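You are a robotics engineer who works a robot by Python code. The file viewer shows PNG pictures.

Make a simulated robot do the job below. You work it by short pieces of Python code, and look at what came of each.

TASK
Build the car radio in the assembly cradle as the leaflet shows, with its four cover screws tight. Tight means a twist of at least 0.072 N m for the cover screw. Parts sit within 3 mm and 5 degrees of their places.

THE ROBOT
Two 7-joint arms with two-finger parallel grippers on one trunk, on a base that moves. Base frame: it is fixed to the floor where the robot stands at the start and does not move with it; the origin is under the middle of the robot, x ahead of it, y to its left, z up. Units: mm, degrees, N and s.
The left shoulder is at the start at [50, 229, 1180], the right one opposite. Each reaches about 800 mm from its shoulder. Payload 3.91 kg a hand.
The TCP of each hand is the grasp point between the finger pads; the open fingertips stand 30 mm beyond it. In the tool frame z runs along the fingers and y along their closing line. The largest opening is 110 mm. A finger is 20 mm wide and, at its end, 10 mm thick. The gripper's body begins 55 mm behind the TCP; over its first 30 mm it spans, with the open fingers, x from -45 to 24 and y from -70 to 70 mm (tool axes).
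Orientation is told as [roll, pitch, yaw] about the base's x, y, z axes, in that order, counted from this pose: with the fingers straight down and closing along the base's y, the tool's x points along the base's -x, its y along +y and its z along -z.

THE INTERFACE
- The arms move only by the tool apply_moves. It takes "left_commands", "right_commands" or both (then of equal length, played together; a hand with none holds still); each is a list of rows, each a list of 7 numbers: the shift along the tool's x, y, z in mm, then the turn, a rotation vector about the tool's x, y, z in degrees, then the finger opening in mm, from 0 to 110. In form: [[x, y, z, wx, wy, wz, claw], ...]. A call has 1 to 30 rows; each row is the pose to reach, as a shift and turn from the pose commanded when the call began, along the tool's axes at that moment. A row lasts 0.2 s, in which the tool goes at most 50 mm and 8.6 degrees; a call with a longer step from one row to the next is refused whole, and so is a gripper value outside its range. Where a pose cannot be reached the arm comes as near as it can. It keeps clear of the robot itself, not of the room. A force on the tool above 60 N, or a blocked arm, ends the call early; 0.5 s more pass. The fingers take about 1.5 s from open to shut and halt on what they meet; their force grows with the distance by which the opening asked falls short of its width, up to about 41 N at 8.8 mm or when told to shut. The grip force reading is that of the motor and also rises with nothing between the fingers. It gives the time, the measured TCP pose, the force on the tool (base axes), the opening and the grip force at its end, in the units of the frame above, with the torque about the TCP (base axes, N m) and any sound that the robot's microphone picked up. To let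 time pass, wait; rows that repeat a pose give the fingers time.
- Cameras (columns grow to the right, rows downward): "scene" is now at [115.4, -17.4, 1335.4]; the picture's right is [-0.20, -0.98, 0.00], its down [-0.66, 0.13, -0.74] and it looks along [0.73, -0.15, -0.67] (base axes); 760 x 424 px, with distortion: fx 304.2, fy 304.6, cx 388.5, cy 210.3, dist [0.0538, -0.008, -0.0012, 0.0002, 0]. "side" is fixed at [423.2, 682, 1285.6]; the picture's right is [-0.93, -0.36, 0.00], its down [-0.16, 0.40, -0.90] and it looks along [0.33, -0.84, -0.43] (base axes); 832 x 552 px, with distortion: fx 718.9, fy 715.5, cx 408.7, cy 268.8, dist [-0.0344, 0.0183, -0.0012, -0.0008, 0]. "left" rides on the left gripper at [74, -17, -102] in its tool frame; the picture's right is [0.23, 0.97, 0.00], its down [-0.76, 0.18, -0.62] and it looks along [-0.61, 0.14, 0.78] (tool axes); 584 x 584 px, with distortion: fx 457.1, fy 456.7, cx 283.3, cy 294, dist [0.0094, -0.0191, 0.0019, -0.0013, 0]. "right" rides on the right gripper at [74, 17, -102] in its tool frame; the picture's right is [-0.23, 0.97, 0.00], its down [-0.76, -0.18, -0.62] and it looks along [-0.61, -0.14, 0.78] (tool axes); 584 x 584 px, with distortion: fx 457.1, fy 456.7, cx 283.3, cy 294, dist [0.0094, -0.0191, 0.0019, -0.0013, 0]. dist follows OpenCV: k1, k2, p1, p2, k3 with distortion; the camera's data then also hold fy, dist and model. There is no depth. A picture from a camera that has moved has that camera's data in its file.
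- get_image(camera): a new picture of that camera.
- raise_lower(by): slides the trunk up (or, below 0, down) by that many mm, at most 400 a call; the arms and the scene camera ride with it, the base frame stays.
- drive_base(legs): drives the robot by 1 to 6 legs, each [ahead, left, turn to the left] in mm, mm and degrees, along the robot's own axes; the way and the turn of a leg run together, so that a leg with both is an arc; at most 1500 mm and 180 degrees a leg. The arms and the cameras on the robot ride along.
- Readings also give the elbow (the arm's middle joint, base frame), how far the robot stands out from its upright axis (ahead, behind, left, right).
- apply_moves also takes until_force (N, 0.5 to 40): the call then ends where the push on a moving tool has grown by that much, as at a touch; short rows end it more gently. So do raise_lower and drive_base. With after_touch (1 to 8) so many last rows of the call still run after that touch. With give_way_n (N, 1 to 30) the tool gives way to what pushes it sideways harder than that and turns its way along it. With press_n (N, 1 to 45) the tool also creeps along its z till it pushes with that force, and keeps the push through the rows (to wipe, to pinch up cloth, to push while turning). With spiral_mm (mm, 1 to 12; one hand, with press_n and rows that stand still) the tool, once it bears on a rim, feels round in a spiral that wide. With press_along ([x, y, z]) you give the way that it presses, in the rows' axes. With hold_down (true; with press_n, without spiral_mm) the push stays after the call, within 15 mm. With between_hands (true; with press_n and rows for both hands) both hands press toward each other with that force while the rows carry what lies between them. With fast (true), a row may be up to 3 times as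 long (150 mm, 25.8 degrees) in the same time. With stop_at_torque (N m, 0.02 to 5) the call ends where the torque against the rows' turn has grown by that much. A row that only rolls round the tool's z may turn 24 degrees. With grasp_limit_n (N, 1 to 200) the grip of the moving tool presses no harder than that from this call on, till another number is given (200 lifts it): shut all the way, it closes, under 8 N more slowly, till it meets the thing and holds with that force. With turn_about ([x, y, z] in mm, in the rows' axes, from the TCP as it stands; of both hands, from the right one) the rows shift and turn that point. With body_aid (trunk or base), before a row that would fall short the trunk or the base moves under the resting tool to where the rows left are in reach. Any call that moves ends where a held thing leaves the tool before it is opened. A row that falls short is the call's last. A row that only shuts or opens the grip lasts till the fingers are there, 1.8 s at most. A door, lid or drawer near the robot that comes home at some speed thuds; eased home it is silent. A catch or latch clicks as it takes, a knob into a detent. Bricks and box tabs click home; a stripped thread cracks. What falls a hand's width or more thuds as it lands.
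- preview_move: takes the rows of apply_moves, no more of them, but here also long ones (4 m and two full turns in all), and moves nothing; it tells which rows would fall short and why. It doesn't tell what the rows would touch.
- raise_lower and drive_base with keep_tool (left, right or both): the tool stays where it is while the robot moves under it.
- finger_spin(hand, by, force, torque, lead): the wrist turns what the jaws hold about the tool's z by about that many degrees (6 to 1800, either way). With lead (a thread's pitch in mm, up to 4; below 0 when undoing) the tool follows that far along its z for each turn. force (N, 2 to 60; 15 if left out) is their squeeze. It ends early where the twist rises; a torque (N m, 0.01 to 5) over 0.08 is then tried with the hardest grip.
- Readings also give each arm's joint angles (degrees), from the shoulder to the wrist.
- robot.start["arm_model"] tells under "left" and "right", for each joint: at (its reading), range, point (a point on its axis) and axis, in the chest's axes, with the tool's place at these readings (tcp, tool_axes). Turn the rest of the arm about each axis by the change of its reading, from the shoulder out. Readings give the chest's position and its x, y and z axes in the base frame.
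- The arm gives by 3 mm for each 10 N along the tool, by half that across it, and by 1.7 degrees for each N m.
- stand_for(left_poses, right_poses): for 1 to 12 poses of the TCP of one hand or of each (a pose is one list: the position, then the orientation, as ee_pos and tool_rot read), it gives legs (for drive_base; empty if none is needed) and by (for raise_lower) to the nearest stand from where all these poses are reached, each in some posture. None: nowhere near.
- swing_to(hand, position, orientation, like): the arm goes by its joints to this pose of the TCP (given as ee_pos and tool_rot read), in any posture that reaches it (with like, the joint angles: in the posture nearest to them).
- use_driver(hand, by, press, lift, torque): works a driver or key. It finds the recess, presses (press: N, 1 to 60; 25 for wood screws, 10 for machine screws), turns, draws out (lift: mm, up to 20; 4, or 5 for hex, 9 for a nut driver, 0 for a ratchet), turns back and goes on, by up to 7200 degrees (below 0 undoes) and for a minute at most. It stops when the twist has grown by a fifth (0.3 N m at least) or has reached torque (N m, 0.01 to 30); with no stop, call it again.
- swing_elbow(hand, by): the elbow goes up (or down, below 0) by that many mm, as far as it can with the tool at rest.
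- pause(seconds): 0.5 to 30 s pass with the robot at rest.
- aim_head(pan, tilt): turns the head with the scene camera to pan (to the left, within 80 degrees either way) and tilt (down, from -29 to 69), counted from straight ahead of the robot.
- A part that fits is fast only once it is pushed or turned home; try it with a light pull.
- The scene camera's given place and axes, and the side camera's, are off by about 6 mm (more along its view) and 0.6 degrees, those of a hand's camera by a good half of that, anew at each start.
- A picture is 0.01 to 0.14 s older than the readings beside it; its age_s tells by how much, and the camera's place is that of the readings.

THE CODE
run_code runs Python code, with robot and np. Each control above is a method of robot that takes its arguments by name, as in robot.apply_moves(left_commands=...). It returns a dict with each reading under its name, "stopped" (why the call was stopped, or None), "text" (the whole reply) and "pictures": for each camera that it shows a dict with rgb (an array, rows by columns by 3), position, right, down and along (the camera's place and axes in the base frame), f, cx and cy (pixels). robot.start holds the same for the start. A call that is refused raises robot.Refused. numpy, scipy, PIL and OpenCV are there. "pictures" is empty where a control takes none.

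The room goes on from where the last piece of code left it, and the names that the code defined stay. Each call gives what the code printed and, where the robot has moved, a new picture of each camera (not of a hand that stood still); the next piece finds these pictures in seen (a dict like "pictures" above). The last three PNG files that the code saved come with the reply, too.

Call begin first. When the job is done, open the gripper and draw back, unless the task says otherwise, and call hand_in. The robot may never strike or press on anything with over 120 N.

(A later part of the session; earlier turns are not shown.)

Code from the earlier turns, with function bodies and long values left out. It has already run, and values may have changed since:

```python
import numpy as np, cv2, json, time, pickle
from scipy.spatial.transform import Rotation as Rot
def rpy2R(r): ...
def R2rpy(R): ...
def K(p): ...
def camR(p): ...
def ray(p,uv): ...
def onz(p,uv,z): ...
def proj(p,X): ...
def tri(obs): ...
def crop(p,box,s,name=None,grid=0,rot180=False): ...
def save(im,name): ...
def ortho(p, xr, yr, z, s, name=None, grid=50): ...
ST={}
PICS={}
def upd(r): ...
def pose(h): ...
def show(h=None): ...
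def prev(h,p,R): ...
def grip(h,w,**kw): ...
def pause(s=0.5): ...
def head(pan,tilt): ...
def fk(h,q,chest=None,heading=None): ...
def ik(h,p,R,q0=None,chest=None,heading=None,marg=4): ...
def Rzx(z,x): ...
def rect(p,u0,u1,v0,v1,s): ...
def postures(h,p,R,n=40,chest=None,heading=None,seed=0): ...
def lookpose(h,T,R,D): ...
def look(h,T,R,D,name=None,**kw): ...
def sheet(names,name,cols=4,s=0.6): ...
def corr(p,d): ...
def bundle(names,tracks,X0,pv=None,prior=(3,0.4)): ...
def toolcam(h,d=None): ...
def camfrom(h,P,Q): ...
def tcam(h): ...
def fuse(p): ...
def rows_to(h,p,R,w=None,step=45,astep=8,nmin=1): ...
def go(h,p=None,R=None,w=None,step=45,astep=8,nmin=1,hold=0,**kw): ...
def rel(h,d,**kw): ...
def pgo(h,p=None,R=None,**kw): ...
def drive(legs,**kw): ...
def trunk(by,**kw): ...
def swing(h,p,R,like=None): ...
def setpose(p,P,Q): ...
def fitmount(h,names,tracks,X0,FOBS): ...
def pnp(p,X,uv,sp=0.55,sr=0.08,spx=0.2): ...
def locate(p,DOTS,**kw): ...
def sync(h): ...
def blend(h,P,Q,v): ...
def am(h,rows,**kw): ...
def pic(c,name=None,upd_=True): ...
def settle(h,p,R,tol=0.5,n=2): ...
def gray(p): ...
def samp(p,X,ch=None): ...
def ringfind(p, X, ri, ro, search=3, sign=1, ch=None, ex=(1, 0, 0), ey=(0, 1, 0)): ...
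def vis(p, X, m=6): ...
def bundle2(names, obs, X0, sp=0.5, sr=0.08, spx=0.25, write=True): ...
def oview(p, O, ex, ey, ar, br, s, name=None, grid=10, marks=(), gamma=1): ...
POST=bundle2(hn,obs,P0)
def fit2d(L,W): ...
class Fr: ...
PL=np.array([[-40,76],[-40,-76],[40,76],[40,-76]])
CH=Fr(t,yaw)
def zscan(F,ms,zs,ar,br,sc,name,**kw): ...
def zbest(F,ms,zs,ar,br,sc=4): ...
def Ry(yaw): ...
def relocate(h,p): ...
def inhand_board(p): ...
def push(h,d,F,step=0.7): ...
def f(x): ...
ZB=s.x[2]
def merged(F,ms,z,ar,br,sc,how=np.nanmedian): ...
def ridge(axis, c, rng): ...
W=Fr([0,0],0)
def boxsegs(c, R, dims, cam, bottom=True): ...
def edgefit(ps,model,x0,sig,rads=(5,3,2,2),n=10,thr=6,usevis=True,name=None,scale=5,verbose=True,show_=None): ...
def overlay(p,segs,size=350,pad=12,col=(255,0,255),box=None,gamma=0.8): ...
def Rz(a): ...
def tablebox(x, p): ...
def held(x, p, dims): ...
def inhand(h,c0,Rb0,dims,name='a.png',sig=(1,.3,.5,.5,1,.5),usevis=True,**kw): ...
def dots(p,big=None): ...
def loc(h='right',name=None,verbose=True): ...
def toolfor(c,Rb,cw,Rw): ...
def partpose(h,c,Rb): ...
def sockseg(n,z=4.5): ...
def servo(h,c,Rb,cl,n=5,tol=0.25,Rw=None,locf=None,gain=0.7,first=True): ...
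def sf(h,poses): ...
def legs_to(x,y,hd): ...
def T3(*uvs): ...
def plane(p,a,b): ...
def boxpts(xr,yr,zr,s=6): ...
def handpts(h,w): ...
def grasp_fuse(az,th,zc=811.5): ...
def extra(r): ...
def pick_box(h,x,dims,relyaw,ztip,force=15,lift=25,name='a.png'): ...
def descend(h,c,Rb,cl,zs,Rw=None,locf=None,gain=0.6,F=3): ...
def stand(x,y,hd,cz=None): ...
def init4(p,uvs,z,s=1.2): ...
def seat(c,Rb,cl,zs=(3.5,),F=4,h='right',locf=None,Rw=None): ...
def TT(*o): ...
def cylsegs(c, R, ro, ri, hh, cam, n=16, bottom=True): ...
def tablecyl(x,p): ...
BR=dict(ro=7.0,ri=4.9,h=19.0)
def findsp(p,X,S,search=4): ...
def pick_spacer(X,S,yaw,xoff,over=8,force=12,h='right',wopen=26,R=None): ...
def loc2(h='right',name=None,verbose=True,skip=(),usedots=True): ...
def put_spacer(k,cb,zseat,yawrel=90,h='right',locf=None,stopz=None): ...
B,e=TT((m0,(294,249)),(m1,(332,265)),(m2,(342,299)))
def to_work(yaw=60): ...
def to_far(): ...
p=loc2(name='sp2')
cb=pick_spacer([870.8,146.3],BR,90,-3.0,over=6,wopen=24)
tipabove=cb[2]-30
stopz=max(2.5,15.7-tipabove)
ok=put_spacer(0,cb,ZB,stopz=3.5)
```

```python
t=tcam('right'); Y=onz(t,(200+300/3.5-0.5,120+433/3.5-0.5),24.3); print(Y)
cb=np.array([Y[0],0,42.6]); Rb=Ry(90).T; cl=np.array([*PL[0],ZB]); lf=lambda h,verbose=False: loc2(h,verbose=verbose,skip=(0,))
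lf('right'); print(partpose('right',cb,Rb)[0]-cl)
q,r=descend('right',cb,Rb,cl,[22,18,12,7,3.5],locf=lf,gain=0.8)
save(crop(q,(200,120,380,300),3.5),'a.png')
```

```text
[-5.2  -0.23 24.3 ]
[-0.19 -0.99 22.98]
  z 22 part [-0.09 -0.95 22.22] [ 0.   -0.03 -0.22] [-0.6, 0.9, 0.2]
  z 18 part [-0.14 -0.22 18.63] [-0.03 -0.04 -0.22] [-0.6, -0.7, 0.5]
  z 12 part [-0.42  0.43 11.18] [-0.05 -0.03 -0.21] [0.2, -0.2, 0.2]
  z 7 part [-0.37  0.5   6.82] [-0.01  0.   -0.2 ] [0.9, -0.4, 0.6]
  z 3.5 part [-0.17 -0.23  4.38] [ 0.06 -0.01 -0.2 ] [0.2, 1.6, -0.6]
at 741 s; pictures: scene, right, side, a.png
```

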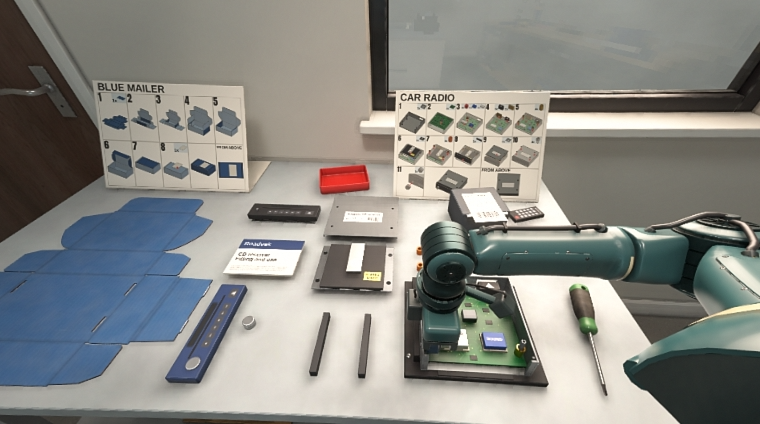

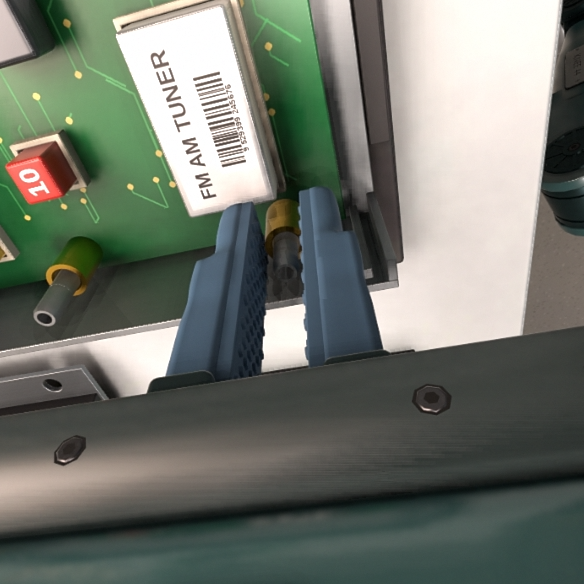

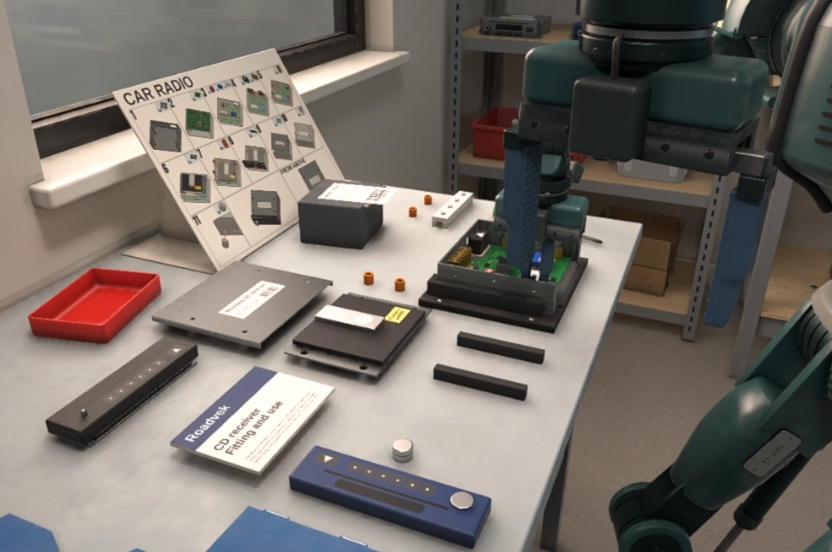

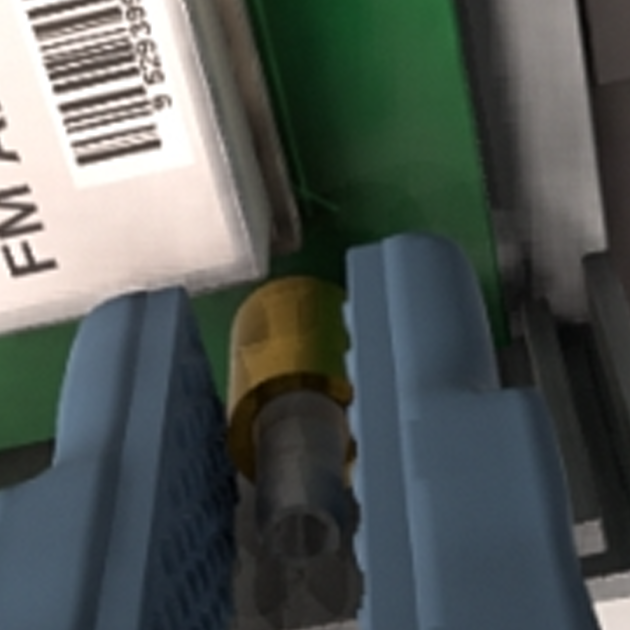

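```python
push('right',[0,0,-2],2.5); grip('right',17.5); pause(.5); rel('right',[0,0,35],step=4,until_force=4); rel('right',[0,0,60]); grip('right',110)
look('right',CH.w([0,0,821]),[0,0,90],270); a=loc2(name='sp4a')
look('right',CH.w([10,0,821]),[0,5,0],280); b=loc2(name='sp4b')
im=[]
for p in(a,b):
    row=[]
    for k in range(4):
        row.append(overlay(p,cylsegs(CH.w([*PL[k],ZB]),np.eye(3),7,0,18.3,p),size=300,pad=10))
    im.append(np.hstack(row))
save(np.vstack(im),'b.png')
T=[775,-35,830]
for i,(yaw,D,ro,pi) in enumerate([(0,260,0,8),(50,250,0,0),(90,250,0,0),(135,250,0,0),(180,250,0,8),(0,250,0,-18)]):
    try:
        if i==5: pgo('right',None,[0,0,90])
        look('right',T,[ro,pi,yaw],D,'d%d'%i)
    except RuntimeError: pass
sheet([n for n in PICS if n in['d%d'%i for i in range(6)]],'a.png',cols=3,s=0.8)
```

```text
>> stopped in row 3 (right hand): force stop
   push -> [572.2, -180.6, 865.2] [0.5, -0.2, 0.6] [-0.01, -0.02, -0.01] w 13.5
  loc dots 32 posts 4 0.12 [-0.15  0.59  0.75]
  loc dots 35 posts 4 0.15 [-1.07  0.02  0.54]
at 771 s; pictures: scene, right, side, b.png, a.png
```

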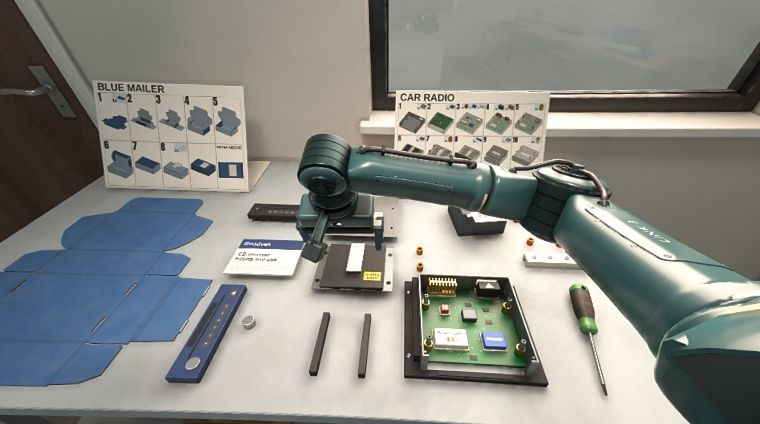

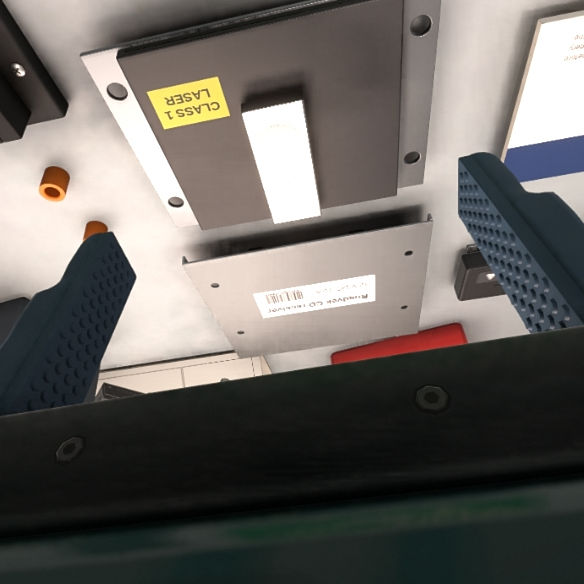

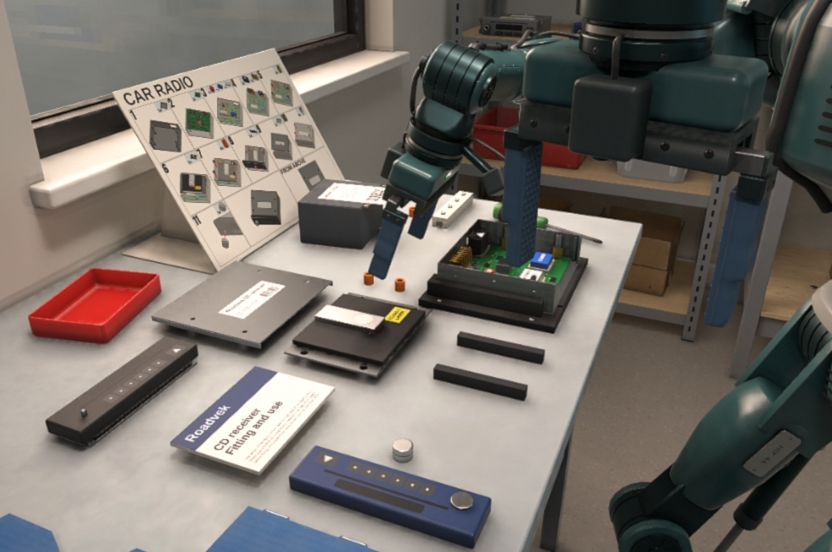

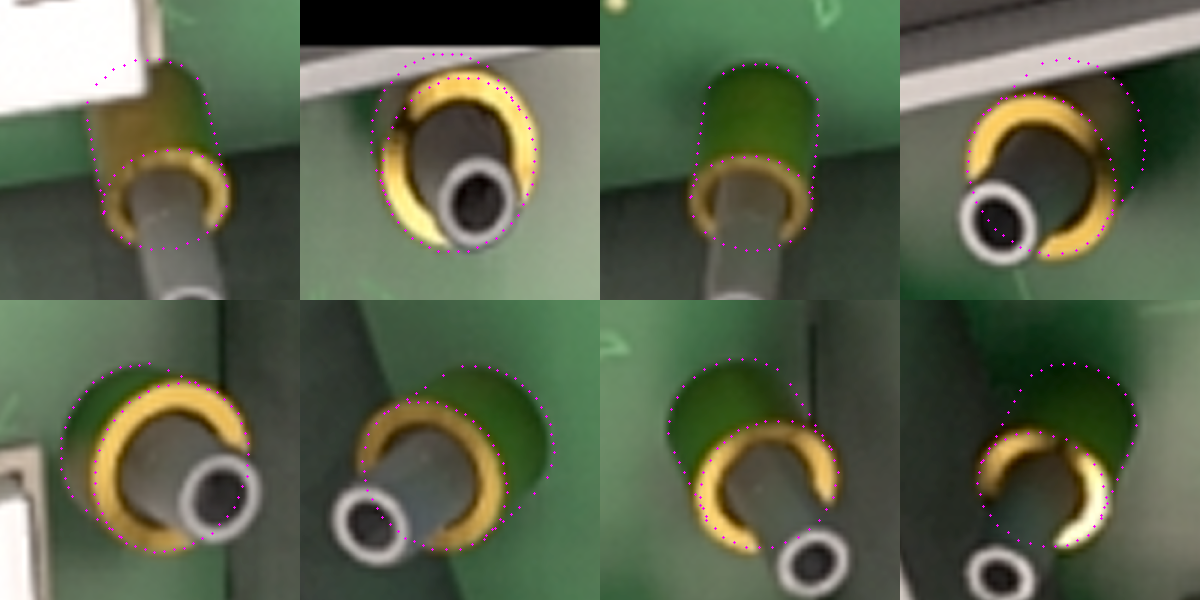

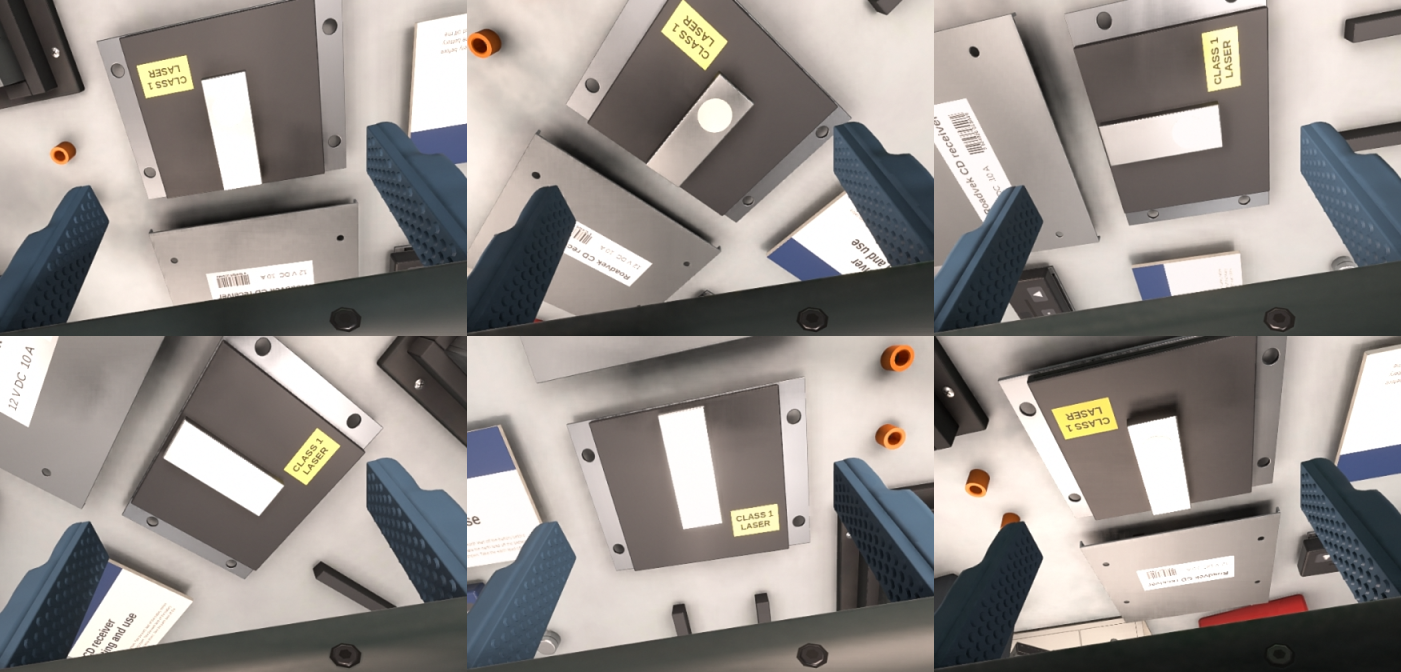

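```python
dn=['d%d'%i for i in range(6)]; d0,d4,d2=PICS['d0'],PICS['d4'],PICS['d2']
def T8(*o): return tri([(p,np.array(u)/0.8) for p,u in o])
H0=[]
for a,b in [((330,26),(151,213)),((118,70),(332,185)),((334,141),(120,119)),((149,172),(327,80))]:
    X,e=T8((d0,a),(d4,b)); print(X,e); H0.append(X)
H0=np.array(H0); H0[:,2]=H0[:,2].mean(); obs=[]
for m in dn:
    for k in range(4):
        if vis(PICS[m],H0[k],10):
            uv,Y,sc=ringfind(PICS[m],H0[k],4.4,5.8,search=2.5)
            if sc>18: obs.append((m,k,uv))
HD=bundle2(dn,obs,H0,spx=0.5);print(HD)
t,yaw,res=fit2d(PL,HD);print(t,yaw,res);DF=Fr(t,yaw)
dnb=[m+'b' for m in dn]
print('bar',zbest(DF,dnb,np.arange(828,845,1.),(-30,-5),(-22,22)))
print('label',zbest(DF,dnb,np.arange(820,835,1.),(-48,-15),(-62,-22)))
save(np.hstack([DF.view(PICS[m],HD[:,2].mean(),(-70,80),(-95,95),3.7) for m in('d0b','d4b')]),'a.png')
```

```text
[720.38  45.18 815.76] [0.4, 0.3]
[ 714.36 -107.3   814.51] [0.9, 0.8]
[800.64  42.1  815.04] [1.1, 1.1]
[ 794.71 -111.    813.69] [0.2, 0.2]
d0 [ 0.9  -0.08 -0.99] [0.46 1.03 0.27 0.4 ]
d1 [-0.16  0.26  0.34] [0.63 0.3 ]
d2 [-0.35  0.64 -0.45] [0.93 4.22 0.45]
d3 [-0.09 -0.57  0.54] [0.61 0.35 0.54 0.72]
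d4 [0.31 0.02 0.08] [0.38 0.21 0.17 0.48]
d5 [-0.48 -0.25  0.3 ] [0.56 0.38 0.65 0.39]
[[ 720.9    44.68  816.49]
 [ 715.38 -107.17  816.44]
 [ 800.97   41.61  816.53]
 [ 794.7  -109.8   817.21]]
[757.99 -32.67] -2.1875571619293397 [[-0.02 -0.12]
 [ 0.27 -0.09]
 [ 0.11 -0.14]
 [-0.36  0.34]]
bar (np.float64(831.0), array([0.53, 0.64, 0.76, 0.85, 0.79, 0.64, 0.5 , 0.4 , 0.34, 0.3 , 0.27, 0.25, 0.24, 0.23, 0.23, 0.22, 0.21], dtype=float32))
label (np.float64(824.0), array([0.38, 0.5 , 0.67, 0.85, 0.88, 0.69, 0.5 , 0.37, 0.3 , 0.26, 0.25, 0.25, 0.25, 0.24, 0.24], dtype=float32))
at 771 s; pictures: a.png
```

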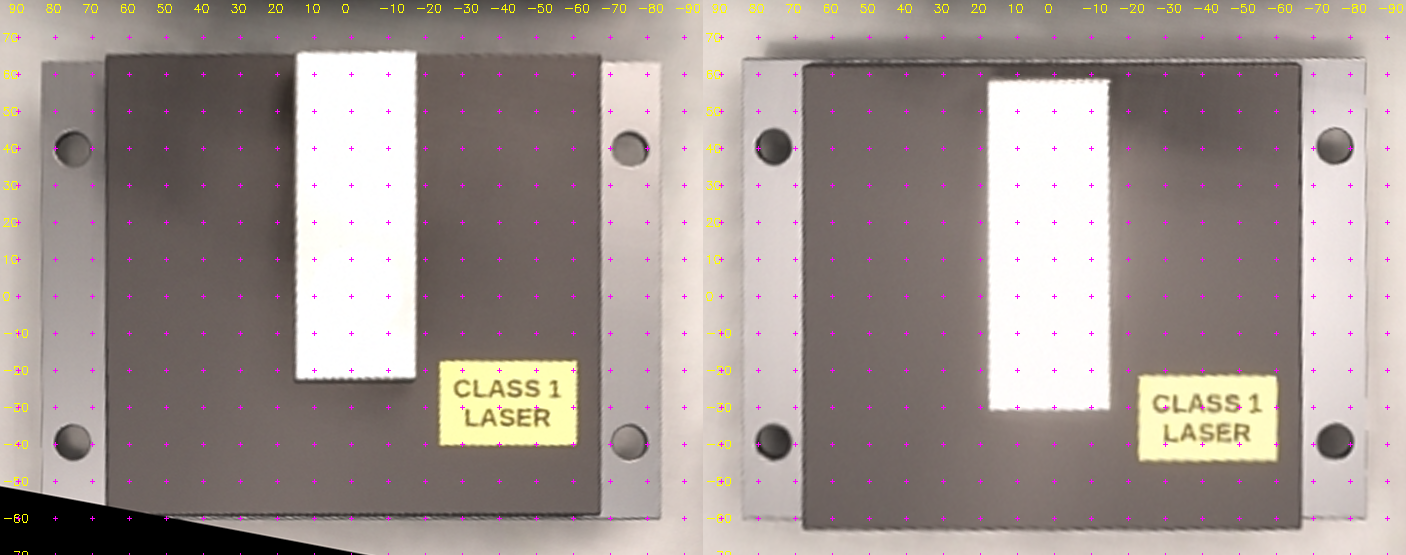

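```python
ZD=816.6; HDw=DF.w(np.c_[PL,np.full(4,ZD)])
M=merged(DF,dnb,823.5,(-50,-10),(-68,-15),10); ch=M[...,0]-M[...,2]
m=ch>0.5*np.percentile(ch,80); rr=np.nonzero(m.mean(1)>0.2)[0]; cc=np.nonzero(m.mean(0)>0.2)[0]
LB=(-10-(rr[-1]+1)/10,-10-rr[0]/10,-15-(cc[-1]+1)/10,-15-cc[0]/10); print(LB)
def labelsegs(F):
    C=[F.w([x,y,823.5]) for x,y in((LB[0],LB[2]),(LB[0],LB[3]),(LB[1],LB[3]),(LB[1],LB[2]))]
    return [(C[i],C[(i+1)%4],True) for i in range(4)]
def drivesegs():
    sg=labelsegs(DF)
    for k in range(4): sg+=[s for s in cylsegs(HDw[k],np.eye(3),5.0,0,0.0,dict(position=HDw[k]+[100,0,0]),n=12,bottom=False) if s[2] and np.linalg.norm(s[0]-s[1])>0.1]
    return sg
def posefit(p,segs,sig=(1,1,1,.1,.1,.1),name=None,rads=(5,3,2,2),n=4,thr=6):
    # moves the model in the world so that it fits the picture; gives the hand's pose that goes with the unmoved model
    P,Q=p['tcp'],p['R']
    def mod(x,pp):
        Rr=Rot.from_rotvec(x[3:],degrees=True).as_matrix()
        return [(P+x[:3]+Rr@(a-P),P+x[:3]+Rr@(b-P),ok) for a,b,ok in segs]
    x=edgefit([p],mod,np.zeros(6),sig,n=n,rads=rads,name=name,thr=thr)
    Rr=Rot.from_rotvec(x[3:],degrees=True).as_matrix()
    return setpose(p,P-Rr.T@x[:3],Rr.T@Q)
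DS=drivesegs()
grip('right',46); G=DF.w([2,0,823.5+30+1.0]); Rg=Ry(DF.yaw)
pgo('right',G+[0,0,40],Rg,hold=2); pic('right'); go('right',G+[0,0,14],Rg,step=8,hold=2); q=posefit(pic('right'),DS); relocate('right',q)
go('right',G+[0,0,5],Rg,step=3,hold=2,until_force=3); q=posefit(pic('right'),DS); relocate('right',q)
r=go('right',G,Rg,step=1,hold=1,until_force=3); q=posefit(pic('right'),DS,name='a.png'); relocate('right',q); print(DF.l(q['tcp']))
grip('right',0,grasp_limit_n=38); pause(.5); show('right'); GQ=posefit(pic('right'),DS); print(DF.l(GQ['tcp']),R2rpy(GQ['R']))
rel('right',[0,0,15],step=3); pause(.6); show('right')
q=posefit(setpose(pic('right'),GQ['tcp'],GQ['R']),DS,sig=(1,1,1,.7,.7,.7),name='b.png'); print(DF.l(q['tcp']),R2rpy(q['R']))
```

```text
(np.float64(-41.6), np.float64(-18.0), np.float64(-59.8), np.float64(-22.2))
fit [ 0.84 -0.27 -1.2   0.03 -0.01 -0.14] n 131 med px 0.25
fit [ 0.23  0.03 -1.19  0.01  0.03 -0.06] n 128 med px 0.27
fit [ 0.16 -0.49 -0.81  0.03  0.01 -0.06] n 117 med px 0.29
[  2.16   0.06 854.77]
right pos [760.5, -34.2, 853.5] rot [0.3, 0.1, -2.6] F [1.0, 0.2, -0.4] T [0.01, 0.0, -0.01] w 31.5 gf 40.9 q [66.3, 20.1, -72.1, 63.9, 66.3, -87.9, 64.7]
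fit [-0.13  0.42 -0.14 -0.36 -0.23  0.39] n 140 med px 0.25
[  2.31  -0.33 854.75] [ 0.42  0.24 -2.5 ]
right pos [761.2, -32.9, 869.0] rot [0.2, 0.1, -2.3] F [-0.2, -0.3, -2.7] T [0.01, 0.01, 0.02] w 31.5 gf 41.3 q [68.2, 20.9, -73.2, 65.2, 68.2, -88.9, 65.5]
fit [ 0.03 -0.26  0.26  0.13  0.23  0.05] n 135 med px 0.44
[  2.27  -0.08 854.49] [ 0.3   0.   -2.56]
at 784 s; pictures: scene, right, side, a.png, b.png
```

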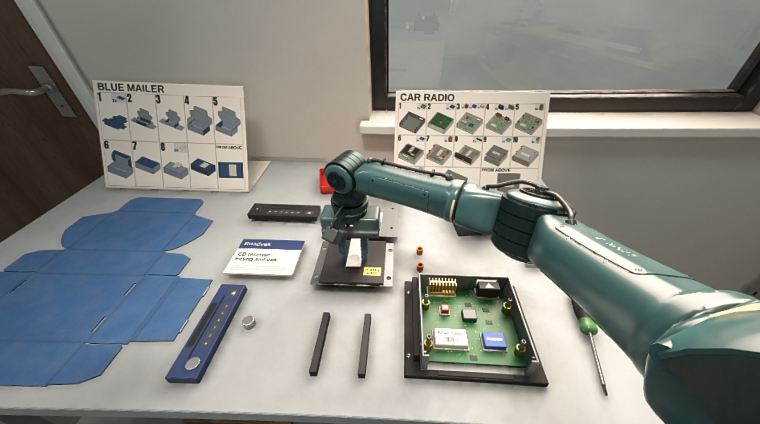

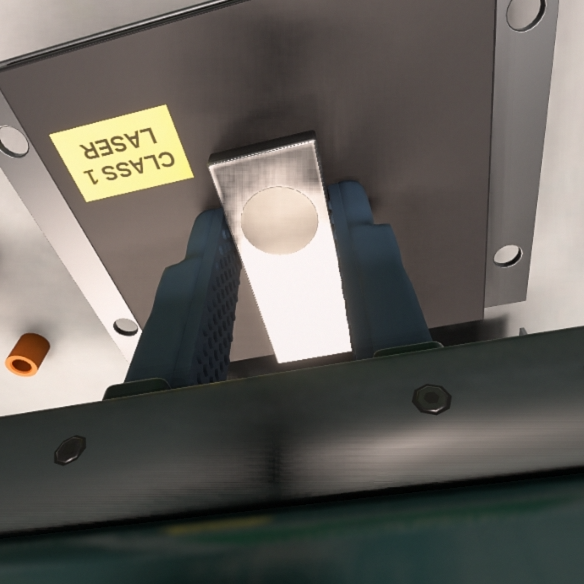

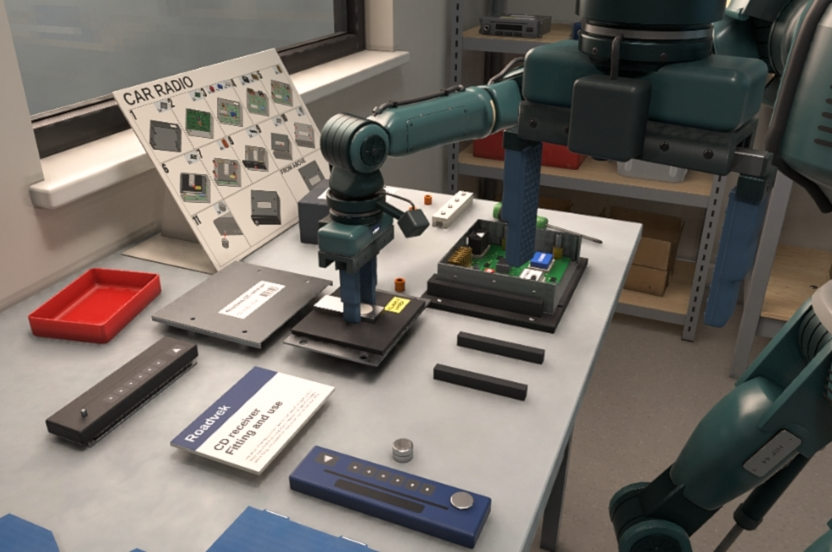

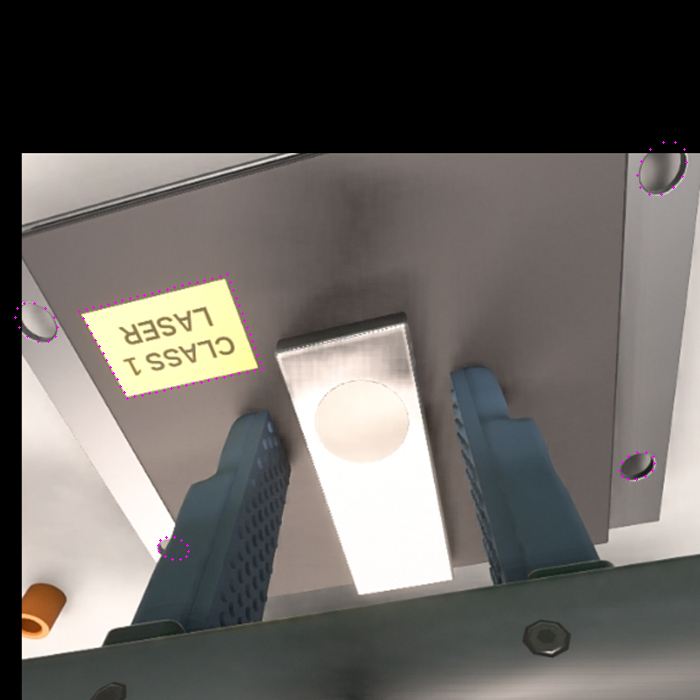

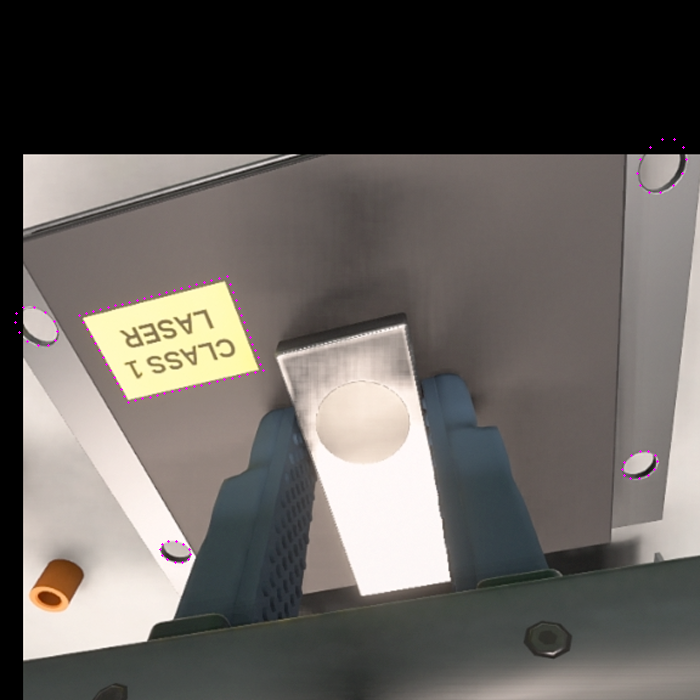

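```python
a=DF.l(q['tcp']); Rr=DF.R.T@q['R']; GQ=q
rel('right',[0,0,60],step=12)
pgo('right',CH.w(a+[0,0,75]),CH.R@Rr,step=18,hold=2)
q=posefit(setpose(pic('right'),GQ['tcp'],GQ['R']),DS,sig=(1,1,1,.7,.7,.7)); print(DF.l(q['tcp']),R2rpy(q['R']))
a=DF.l(q['tcp']); Rr=DF.R.T@q['R']; off=np.array([0.2,-0.3,0])
for dz in (66,60,55,51,48):
    go('right',CH.w(a+off+[0,0,dz]),CH.R@Rr,step=3,hold=1,until_force=3); p=pic('right'); print(dz,CH.l(p['tcp'])-a,CH.l(p['raw']['tcp'])-a,ST['right_ft_force'])
def holes_view(p,name):
    ims=[]
    for k in range(4):
        u=proj(p,POST[k]); b=(int(u[0])-25,int(u[1])-25,int(u[0])+25,int(u[1])+25); c=crop(p,b,7); c=(255*(c/255.)**0.7).astype(np.uint8)
        cv2.circle(c,(int((u[0]-b[0]+.5)*7),int((u[1]-b[1]+.5)*7)),3,(255,0,0),1); ims.append(c)
    save(np.hstack(ims),name)
holes_view(p,'a.png')
```

```text
fit [ 0.04 -0.04 -0.02  0.07  0.08 -0.02] n 138 med px 0.26
[  2.23  -0.04 854.51] [ 0.23 -0.08 -2.54]
66 [ 0.27 -0.57 65.48] [ 0.79 -0.48 65.09] [0.6, -0.4, -3.3]
60 [-0.27 -0.67 59.73] [-1.19 -1.16 59.49] [0.6, -0.3, -2.6]
55 [ 0.23 -0.69 55.57] [-0.2  -0.82 55.99] [0.2, -0.5, -2.8]
51 [ 0.47  0.36 50.07] [ 0.02  1.39 49.69] [0.4, 0.6, -2.6]
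48 [ 0.39 -0.54 47.64] [ 0.59 -0.49 46.79] [1.3, 0.5, -3.1]
at 794 s; pictures: scene, right, side, a.png
```

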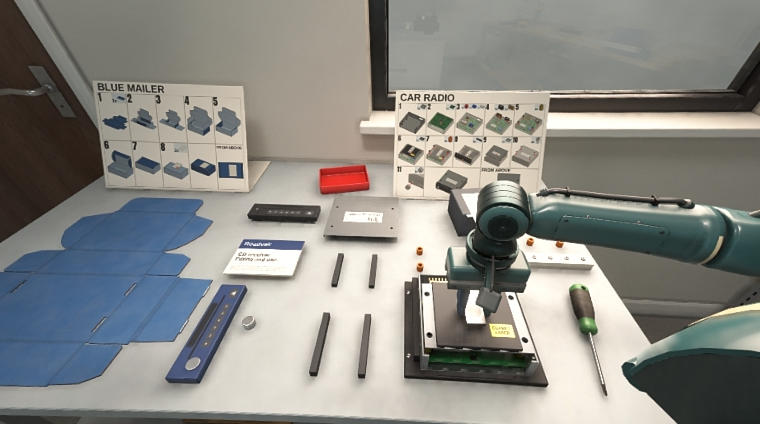

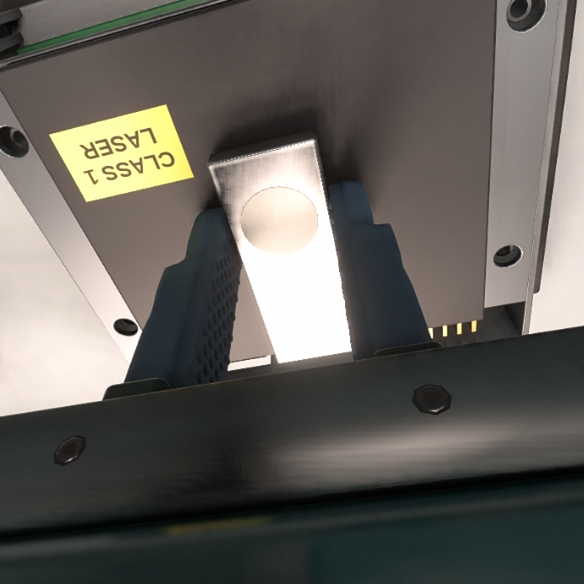

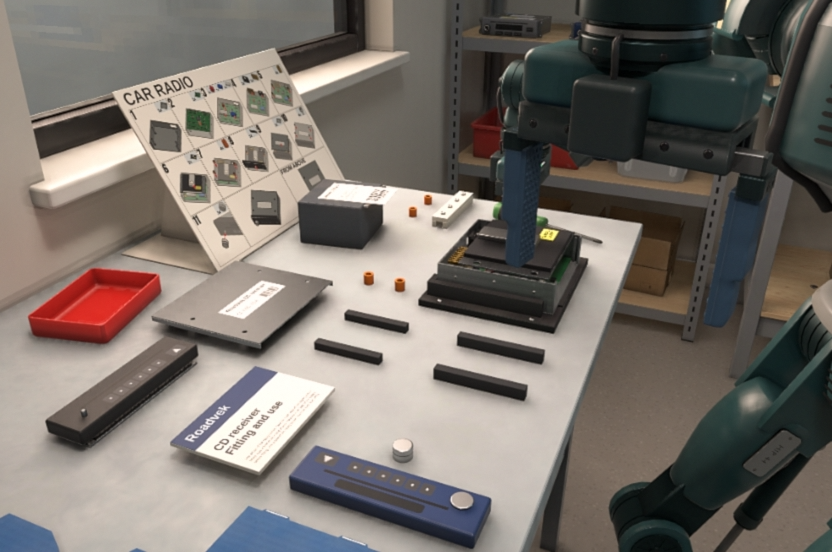

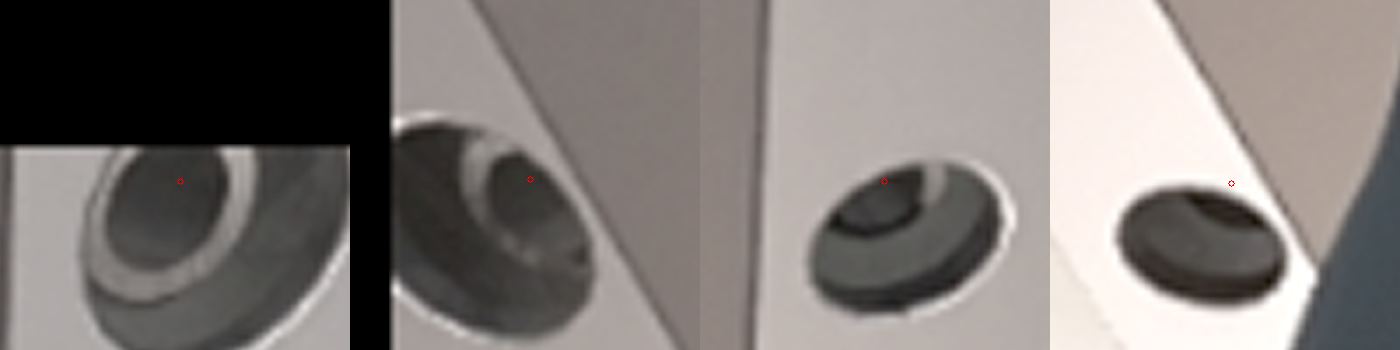

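```python
U=[(0,(168,203)),(1,(538-350,207)),(2,(877-700,200))]; X=[];UV=[]
for k,(x,y) in U:
    u=proj(p,POST[k]); X.append(POST[k]); UV.append([int(u[0])-25+x/7-.5,int(u[1])-25+y/7-.5])
q,e,rms=pnp(p,np.array(X),np.array(UV),sp=0.8,sr=0.1,spx=0.6); print(e,rms,CH.l(q['tcp'])-a); relocate('right',q)
for dz in (46,42.5):
    r=go('right',CH.w(a+[0,0,dz]),CH.R@Rr,step=1,hold=1,until_force=3); p=pic('right'); print(dz,CH.l(p['tcp'])-a,ST['right_ft_force'],ST['right_wrist_torque'])
    if r['stopped']: break
holes_view(p,'a.png')
```

```text
[-0.9   0.37 -0.06 -0.    0.03 -0.08] 0.4453666045362913 [-0.52 -0.2  47.57]
46 [ 0.17 -0.5  45.88] [0.5, -0.1, -2.6] [0.01, 0.0, 0.01]
  >> stopped in row 4 (right hand): force stop
42.5 [ 0.46  0.4  45.18] [-0.2, -0.4, -1.8] [0.06, 0.0, -0.02]
at 796 s; pictures: scene, side, a.png
```

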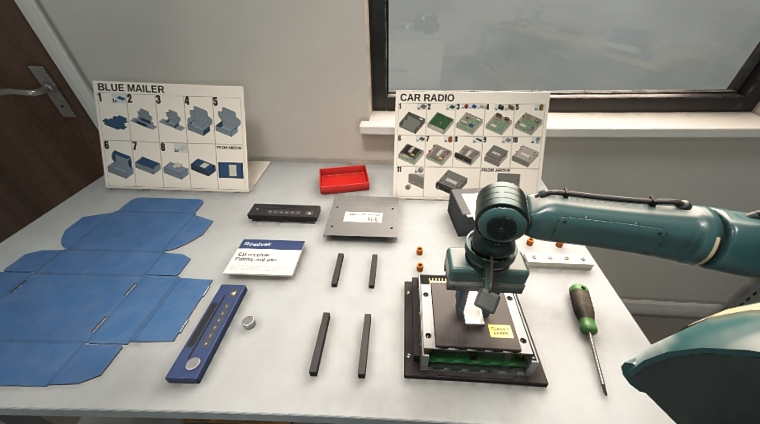

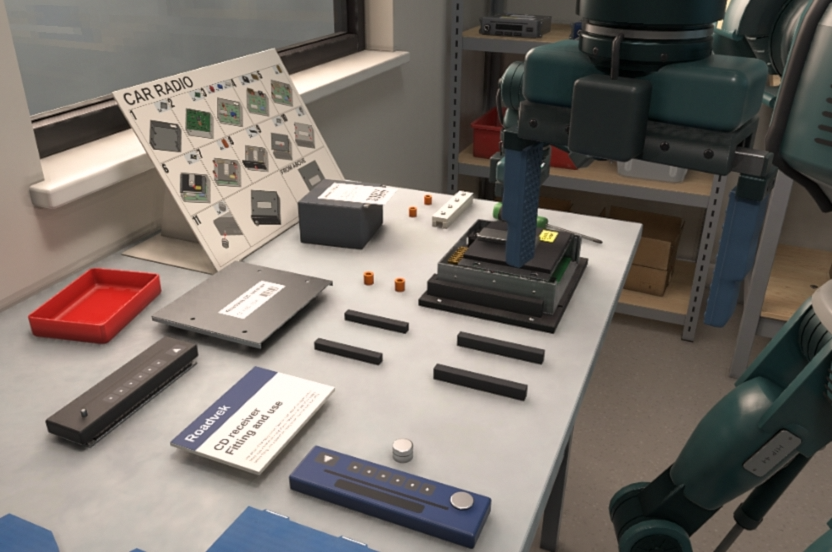

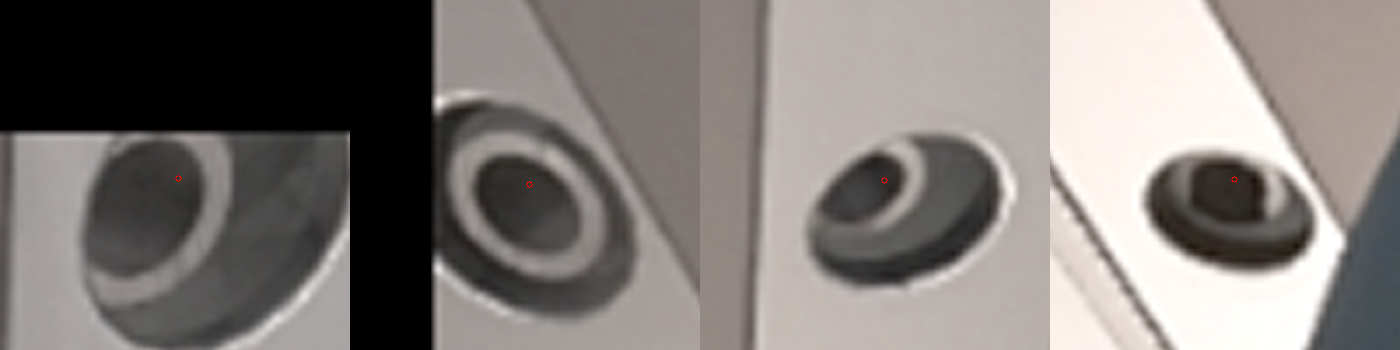

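```python
U=[(0,(143,207)),(1,(177,205)),(2,(160,188)),(3,(178,188))]; X=[];UV=[]
for k,(x,y) in U:
    u=proj(p,POST[k]); X.append(POST[k]); UV.append([int(u[0])-25+x/7-.5,int(u[1])-25+y/7-.5])
q,e,rms=pnp(p,np.array(X),np.array(UV),sp=0.8,sr=0.2,spx=0.5); print(e,rms,CH.l(q['tcp'])-a,Rot.from_matrix(q['R']@(CH.R@Rr).T).as_rotvec(degrees=True)); relocate('right',q)
go('right',CH.w(a+[0,0,46]),CH.R@Rr,hold=2); p=pic('right'); print(CH.l(p['tcp'])-a)
holes_view(p,'a.png')
r=go('right',CH.w(a+[0,0,42]),CH.R@Rr,step=1,hold=1,until_force=3); p=pic('right'); print(CH.l(p['tcp'])-a,ST['right_ft_force'],ST['right_wrist_torque'])
holes_view(p,'b.png')
```

```text
[-0.8   0.93  0.6   0.1   0.01 -0.02] 0.08262674412450807 [-0.37  1.29 45.78] [ 0.02  0.15 -0.15]
[ 0.36  0.09 45.87]
[ 0.1  -0.56 41.47] [-0.3, 0.6, -3.6] [0.01, 0.02, -0.03]
at 798 s; pictures: scene, right, side, a.png, b.png
```

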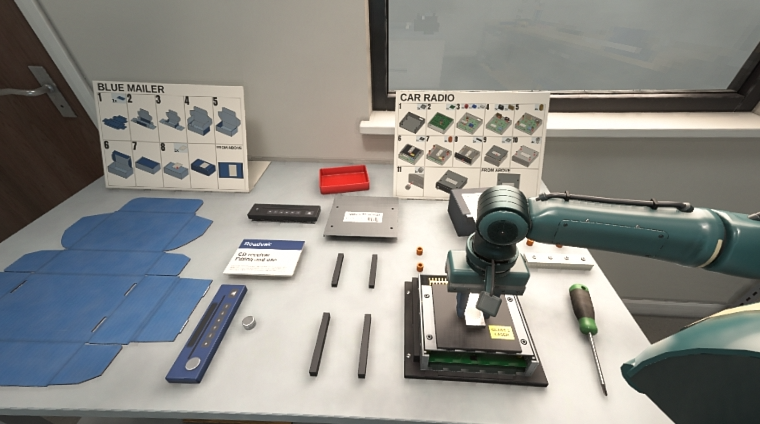

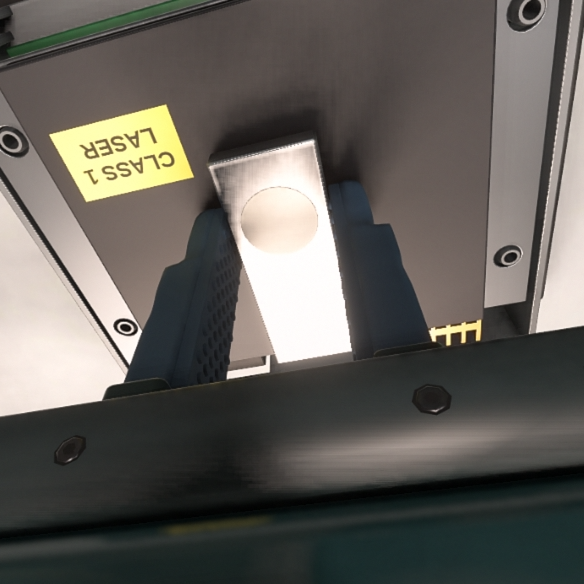

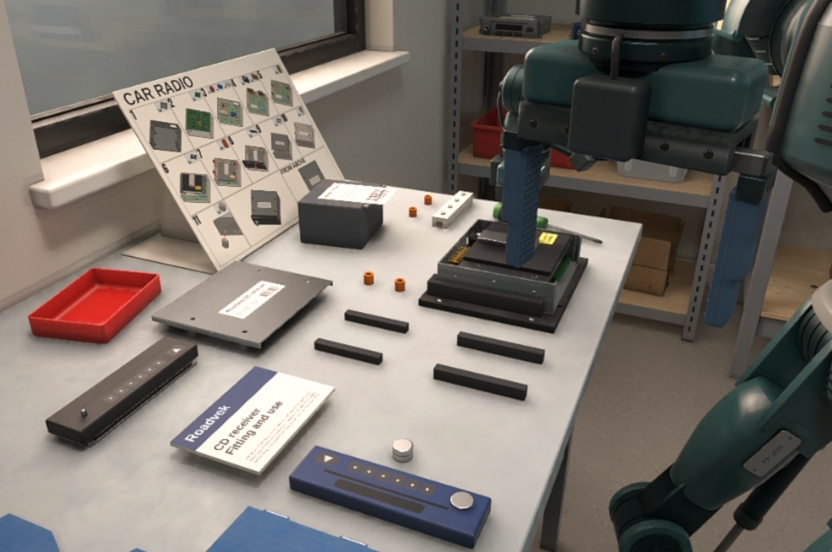

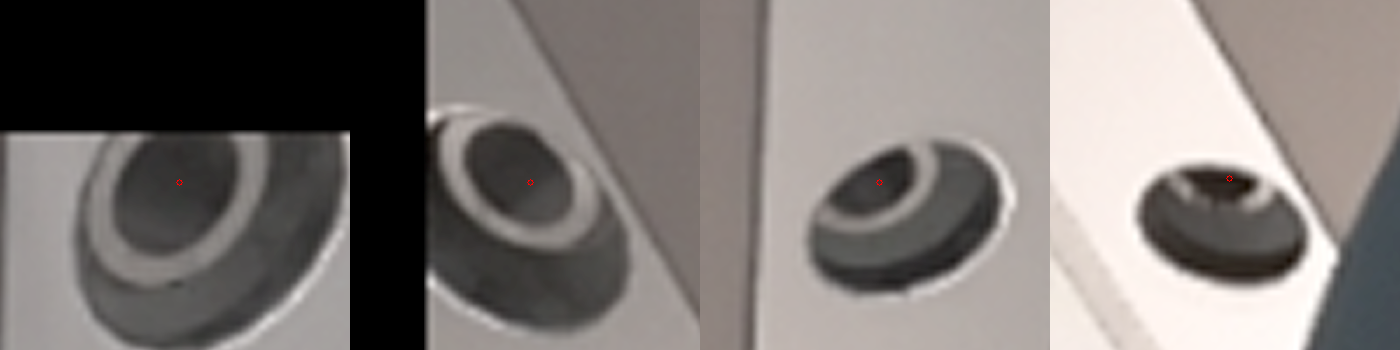

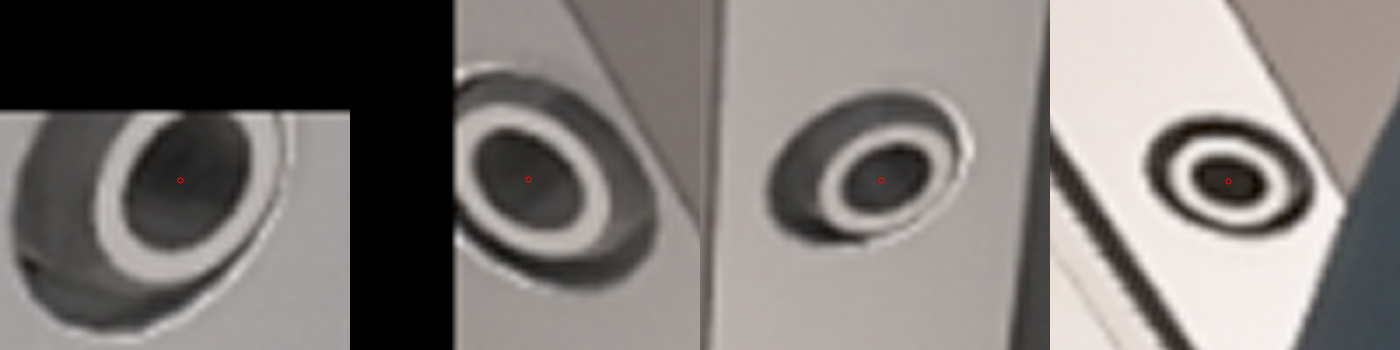

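```python
for dz in (37,32,28):
    r=go('right',CH.w(a+[0,0,dz]),CH.R@Rr,step=1.5,hold=1,until_force=4); p=pic('right'); print(dz,CH.l(p['tcp'])-a,ST['right_ft_force'],ST['right_wrist_torque'])
    if r['stopped']: break
r=push('right',[0,0,-9],7); p=pic('right'); print(CH.l(p['tcp'])-a)
```

```text
37 [ 0.21 -0.73 36.99] [-0.5, 1.0, -3.0] [-0.04, 0.07, -0.07]
32 [ 0.33  0.1  32.69] [0.0, -0.9, -2.4] [-0.02, 0.06, 0.01]
28 [ 0.44 -0.31 27.86] [-0.3, 0.9, -2.9] [-0.01, -0.01, 0.01]
  >> stopped in row 8 (right hand): force stop
   push -> [612.0, -252.1, 880.7] [-0.8, 0.1, -2.8] [0.02, -0.09, -0.04] w 31.5
[ 0.88 -0.69 25.84]
at 804 s; pictures: scene, right, side
```

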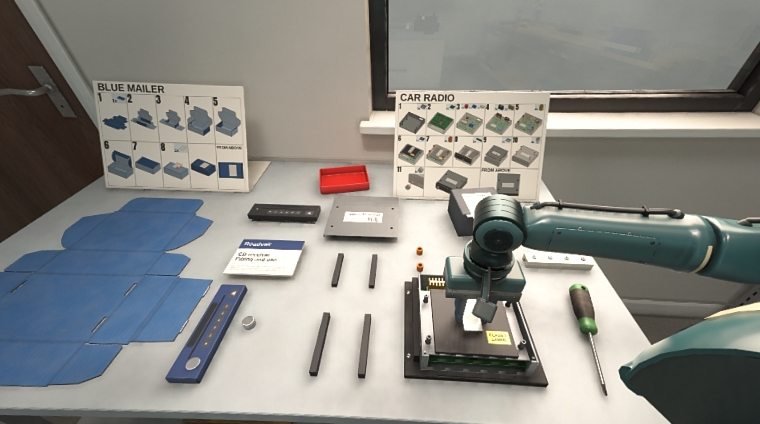

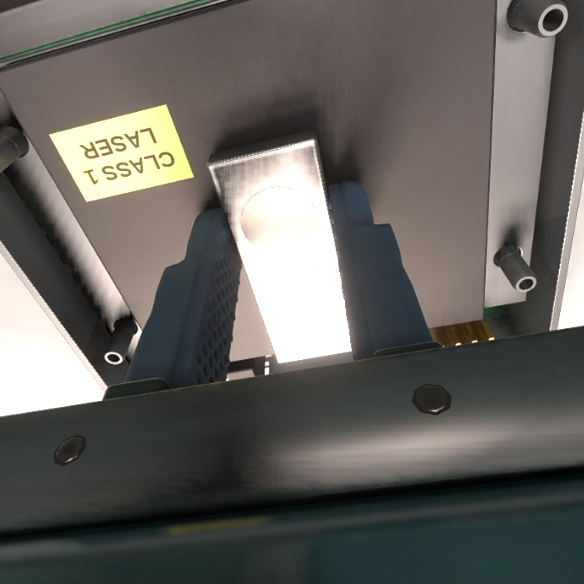

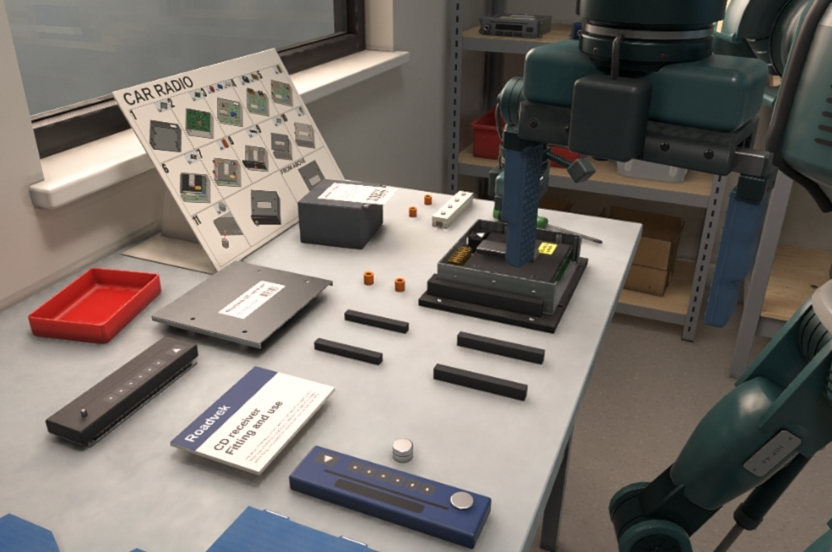

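```python
q=loc2(usedots=False); print(CH.l(q['tcp'])-a)
r=push('right',[0,0,-9],16); q=loc2(usedots=False); print(CH.l(q['tcp'])-a)
rel('right',[0,0,-0.7],hold=2); show('right')
grip('right',42); rel('right',[0,0,25],step=5); rel('right',[0,0,60]); grip('right',110)
look('right',CH.w([10,0,840]),[0,5,0],260); pa=loc2(name='dr_a',usedots=False)
look('right',CH.w([0,0,840]),[0,0,90],250); pb=loc2(name='dr_b',usedots=False)
look('right',CH.w([0,0,840]),[0,5,178],250); pc=loc2(name='dr_c',usedots=False)
print(zbest(CH,['dr_a','dr_b','dr_c'],np.arange(845,853,.5),(-48,-15),(-62,-22)))
save(np.hstack([CH.view(p,842.3,(-80,100),(-95,95),3.6) for p in(pa,pc)]),'a.png')
```

```text
loc dots 0 posts 2 0.03 [-1.12  1.01  0.17]
[-0.27  0.27 26.01]
  >> stopped in row 10 (right hand): force stop
   push -> [612.0, -252.0, 880.7] [0.7, -0.5, -2.0] [0.03, -0.02, 0.02] w 31.5
  loc dots 0 posts 2 0.02 [-0.8   0.51 -0.15]
[-0.24  0.29 26.04]
right pos [612.1, -252.0, 880.6] rot [0.2, 0.1, -2.7] F [0.0, -0.4, -0.1] T [0.1, -0.04, 0.07] w 31.5 gf 40.9 q [49.9, 69.5, -66.9, 124.8, 70.8, -85.2, 77.6]
  loc dots 0 posts 1 0.05 [-0.78  1.12 -0.5 ]
  loc dots 0 posts 2 0.11 [-0.36  0.8   0.79]
  loc dots 0 posts 4 0.05 [-0.12  0.44 -0.12]
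(np.float64(850.0), array([0.34, 0.37, 0.41, 0.45, 0.51, 0.57, 0.65, 0.73, 0.83, 0.92, 0.98, 0.96, 0.88, 0.79, 0.7 , 0.62], dtype=float32))
at 819 s; pictures: scene, right, side, a.png
```

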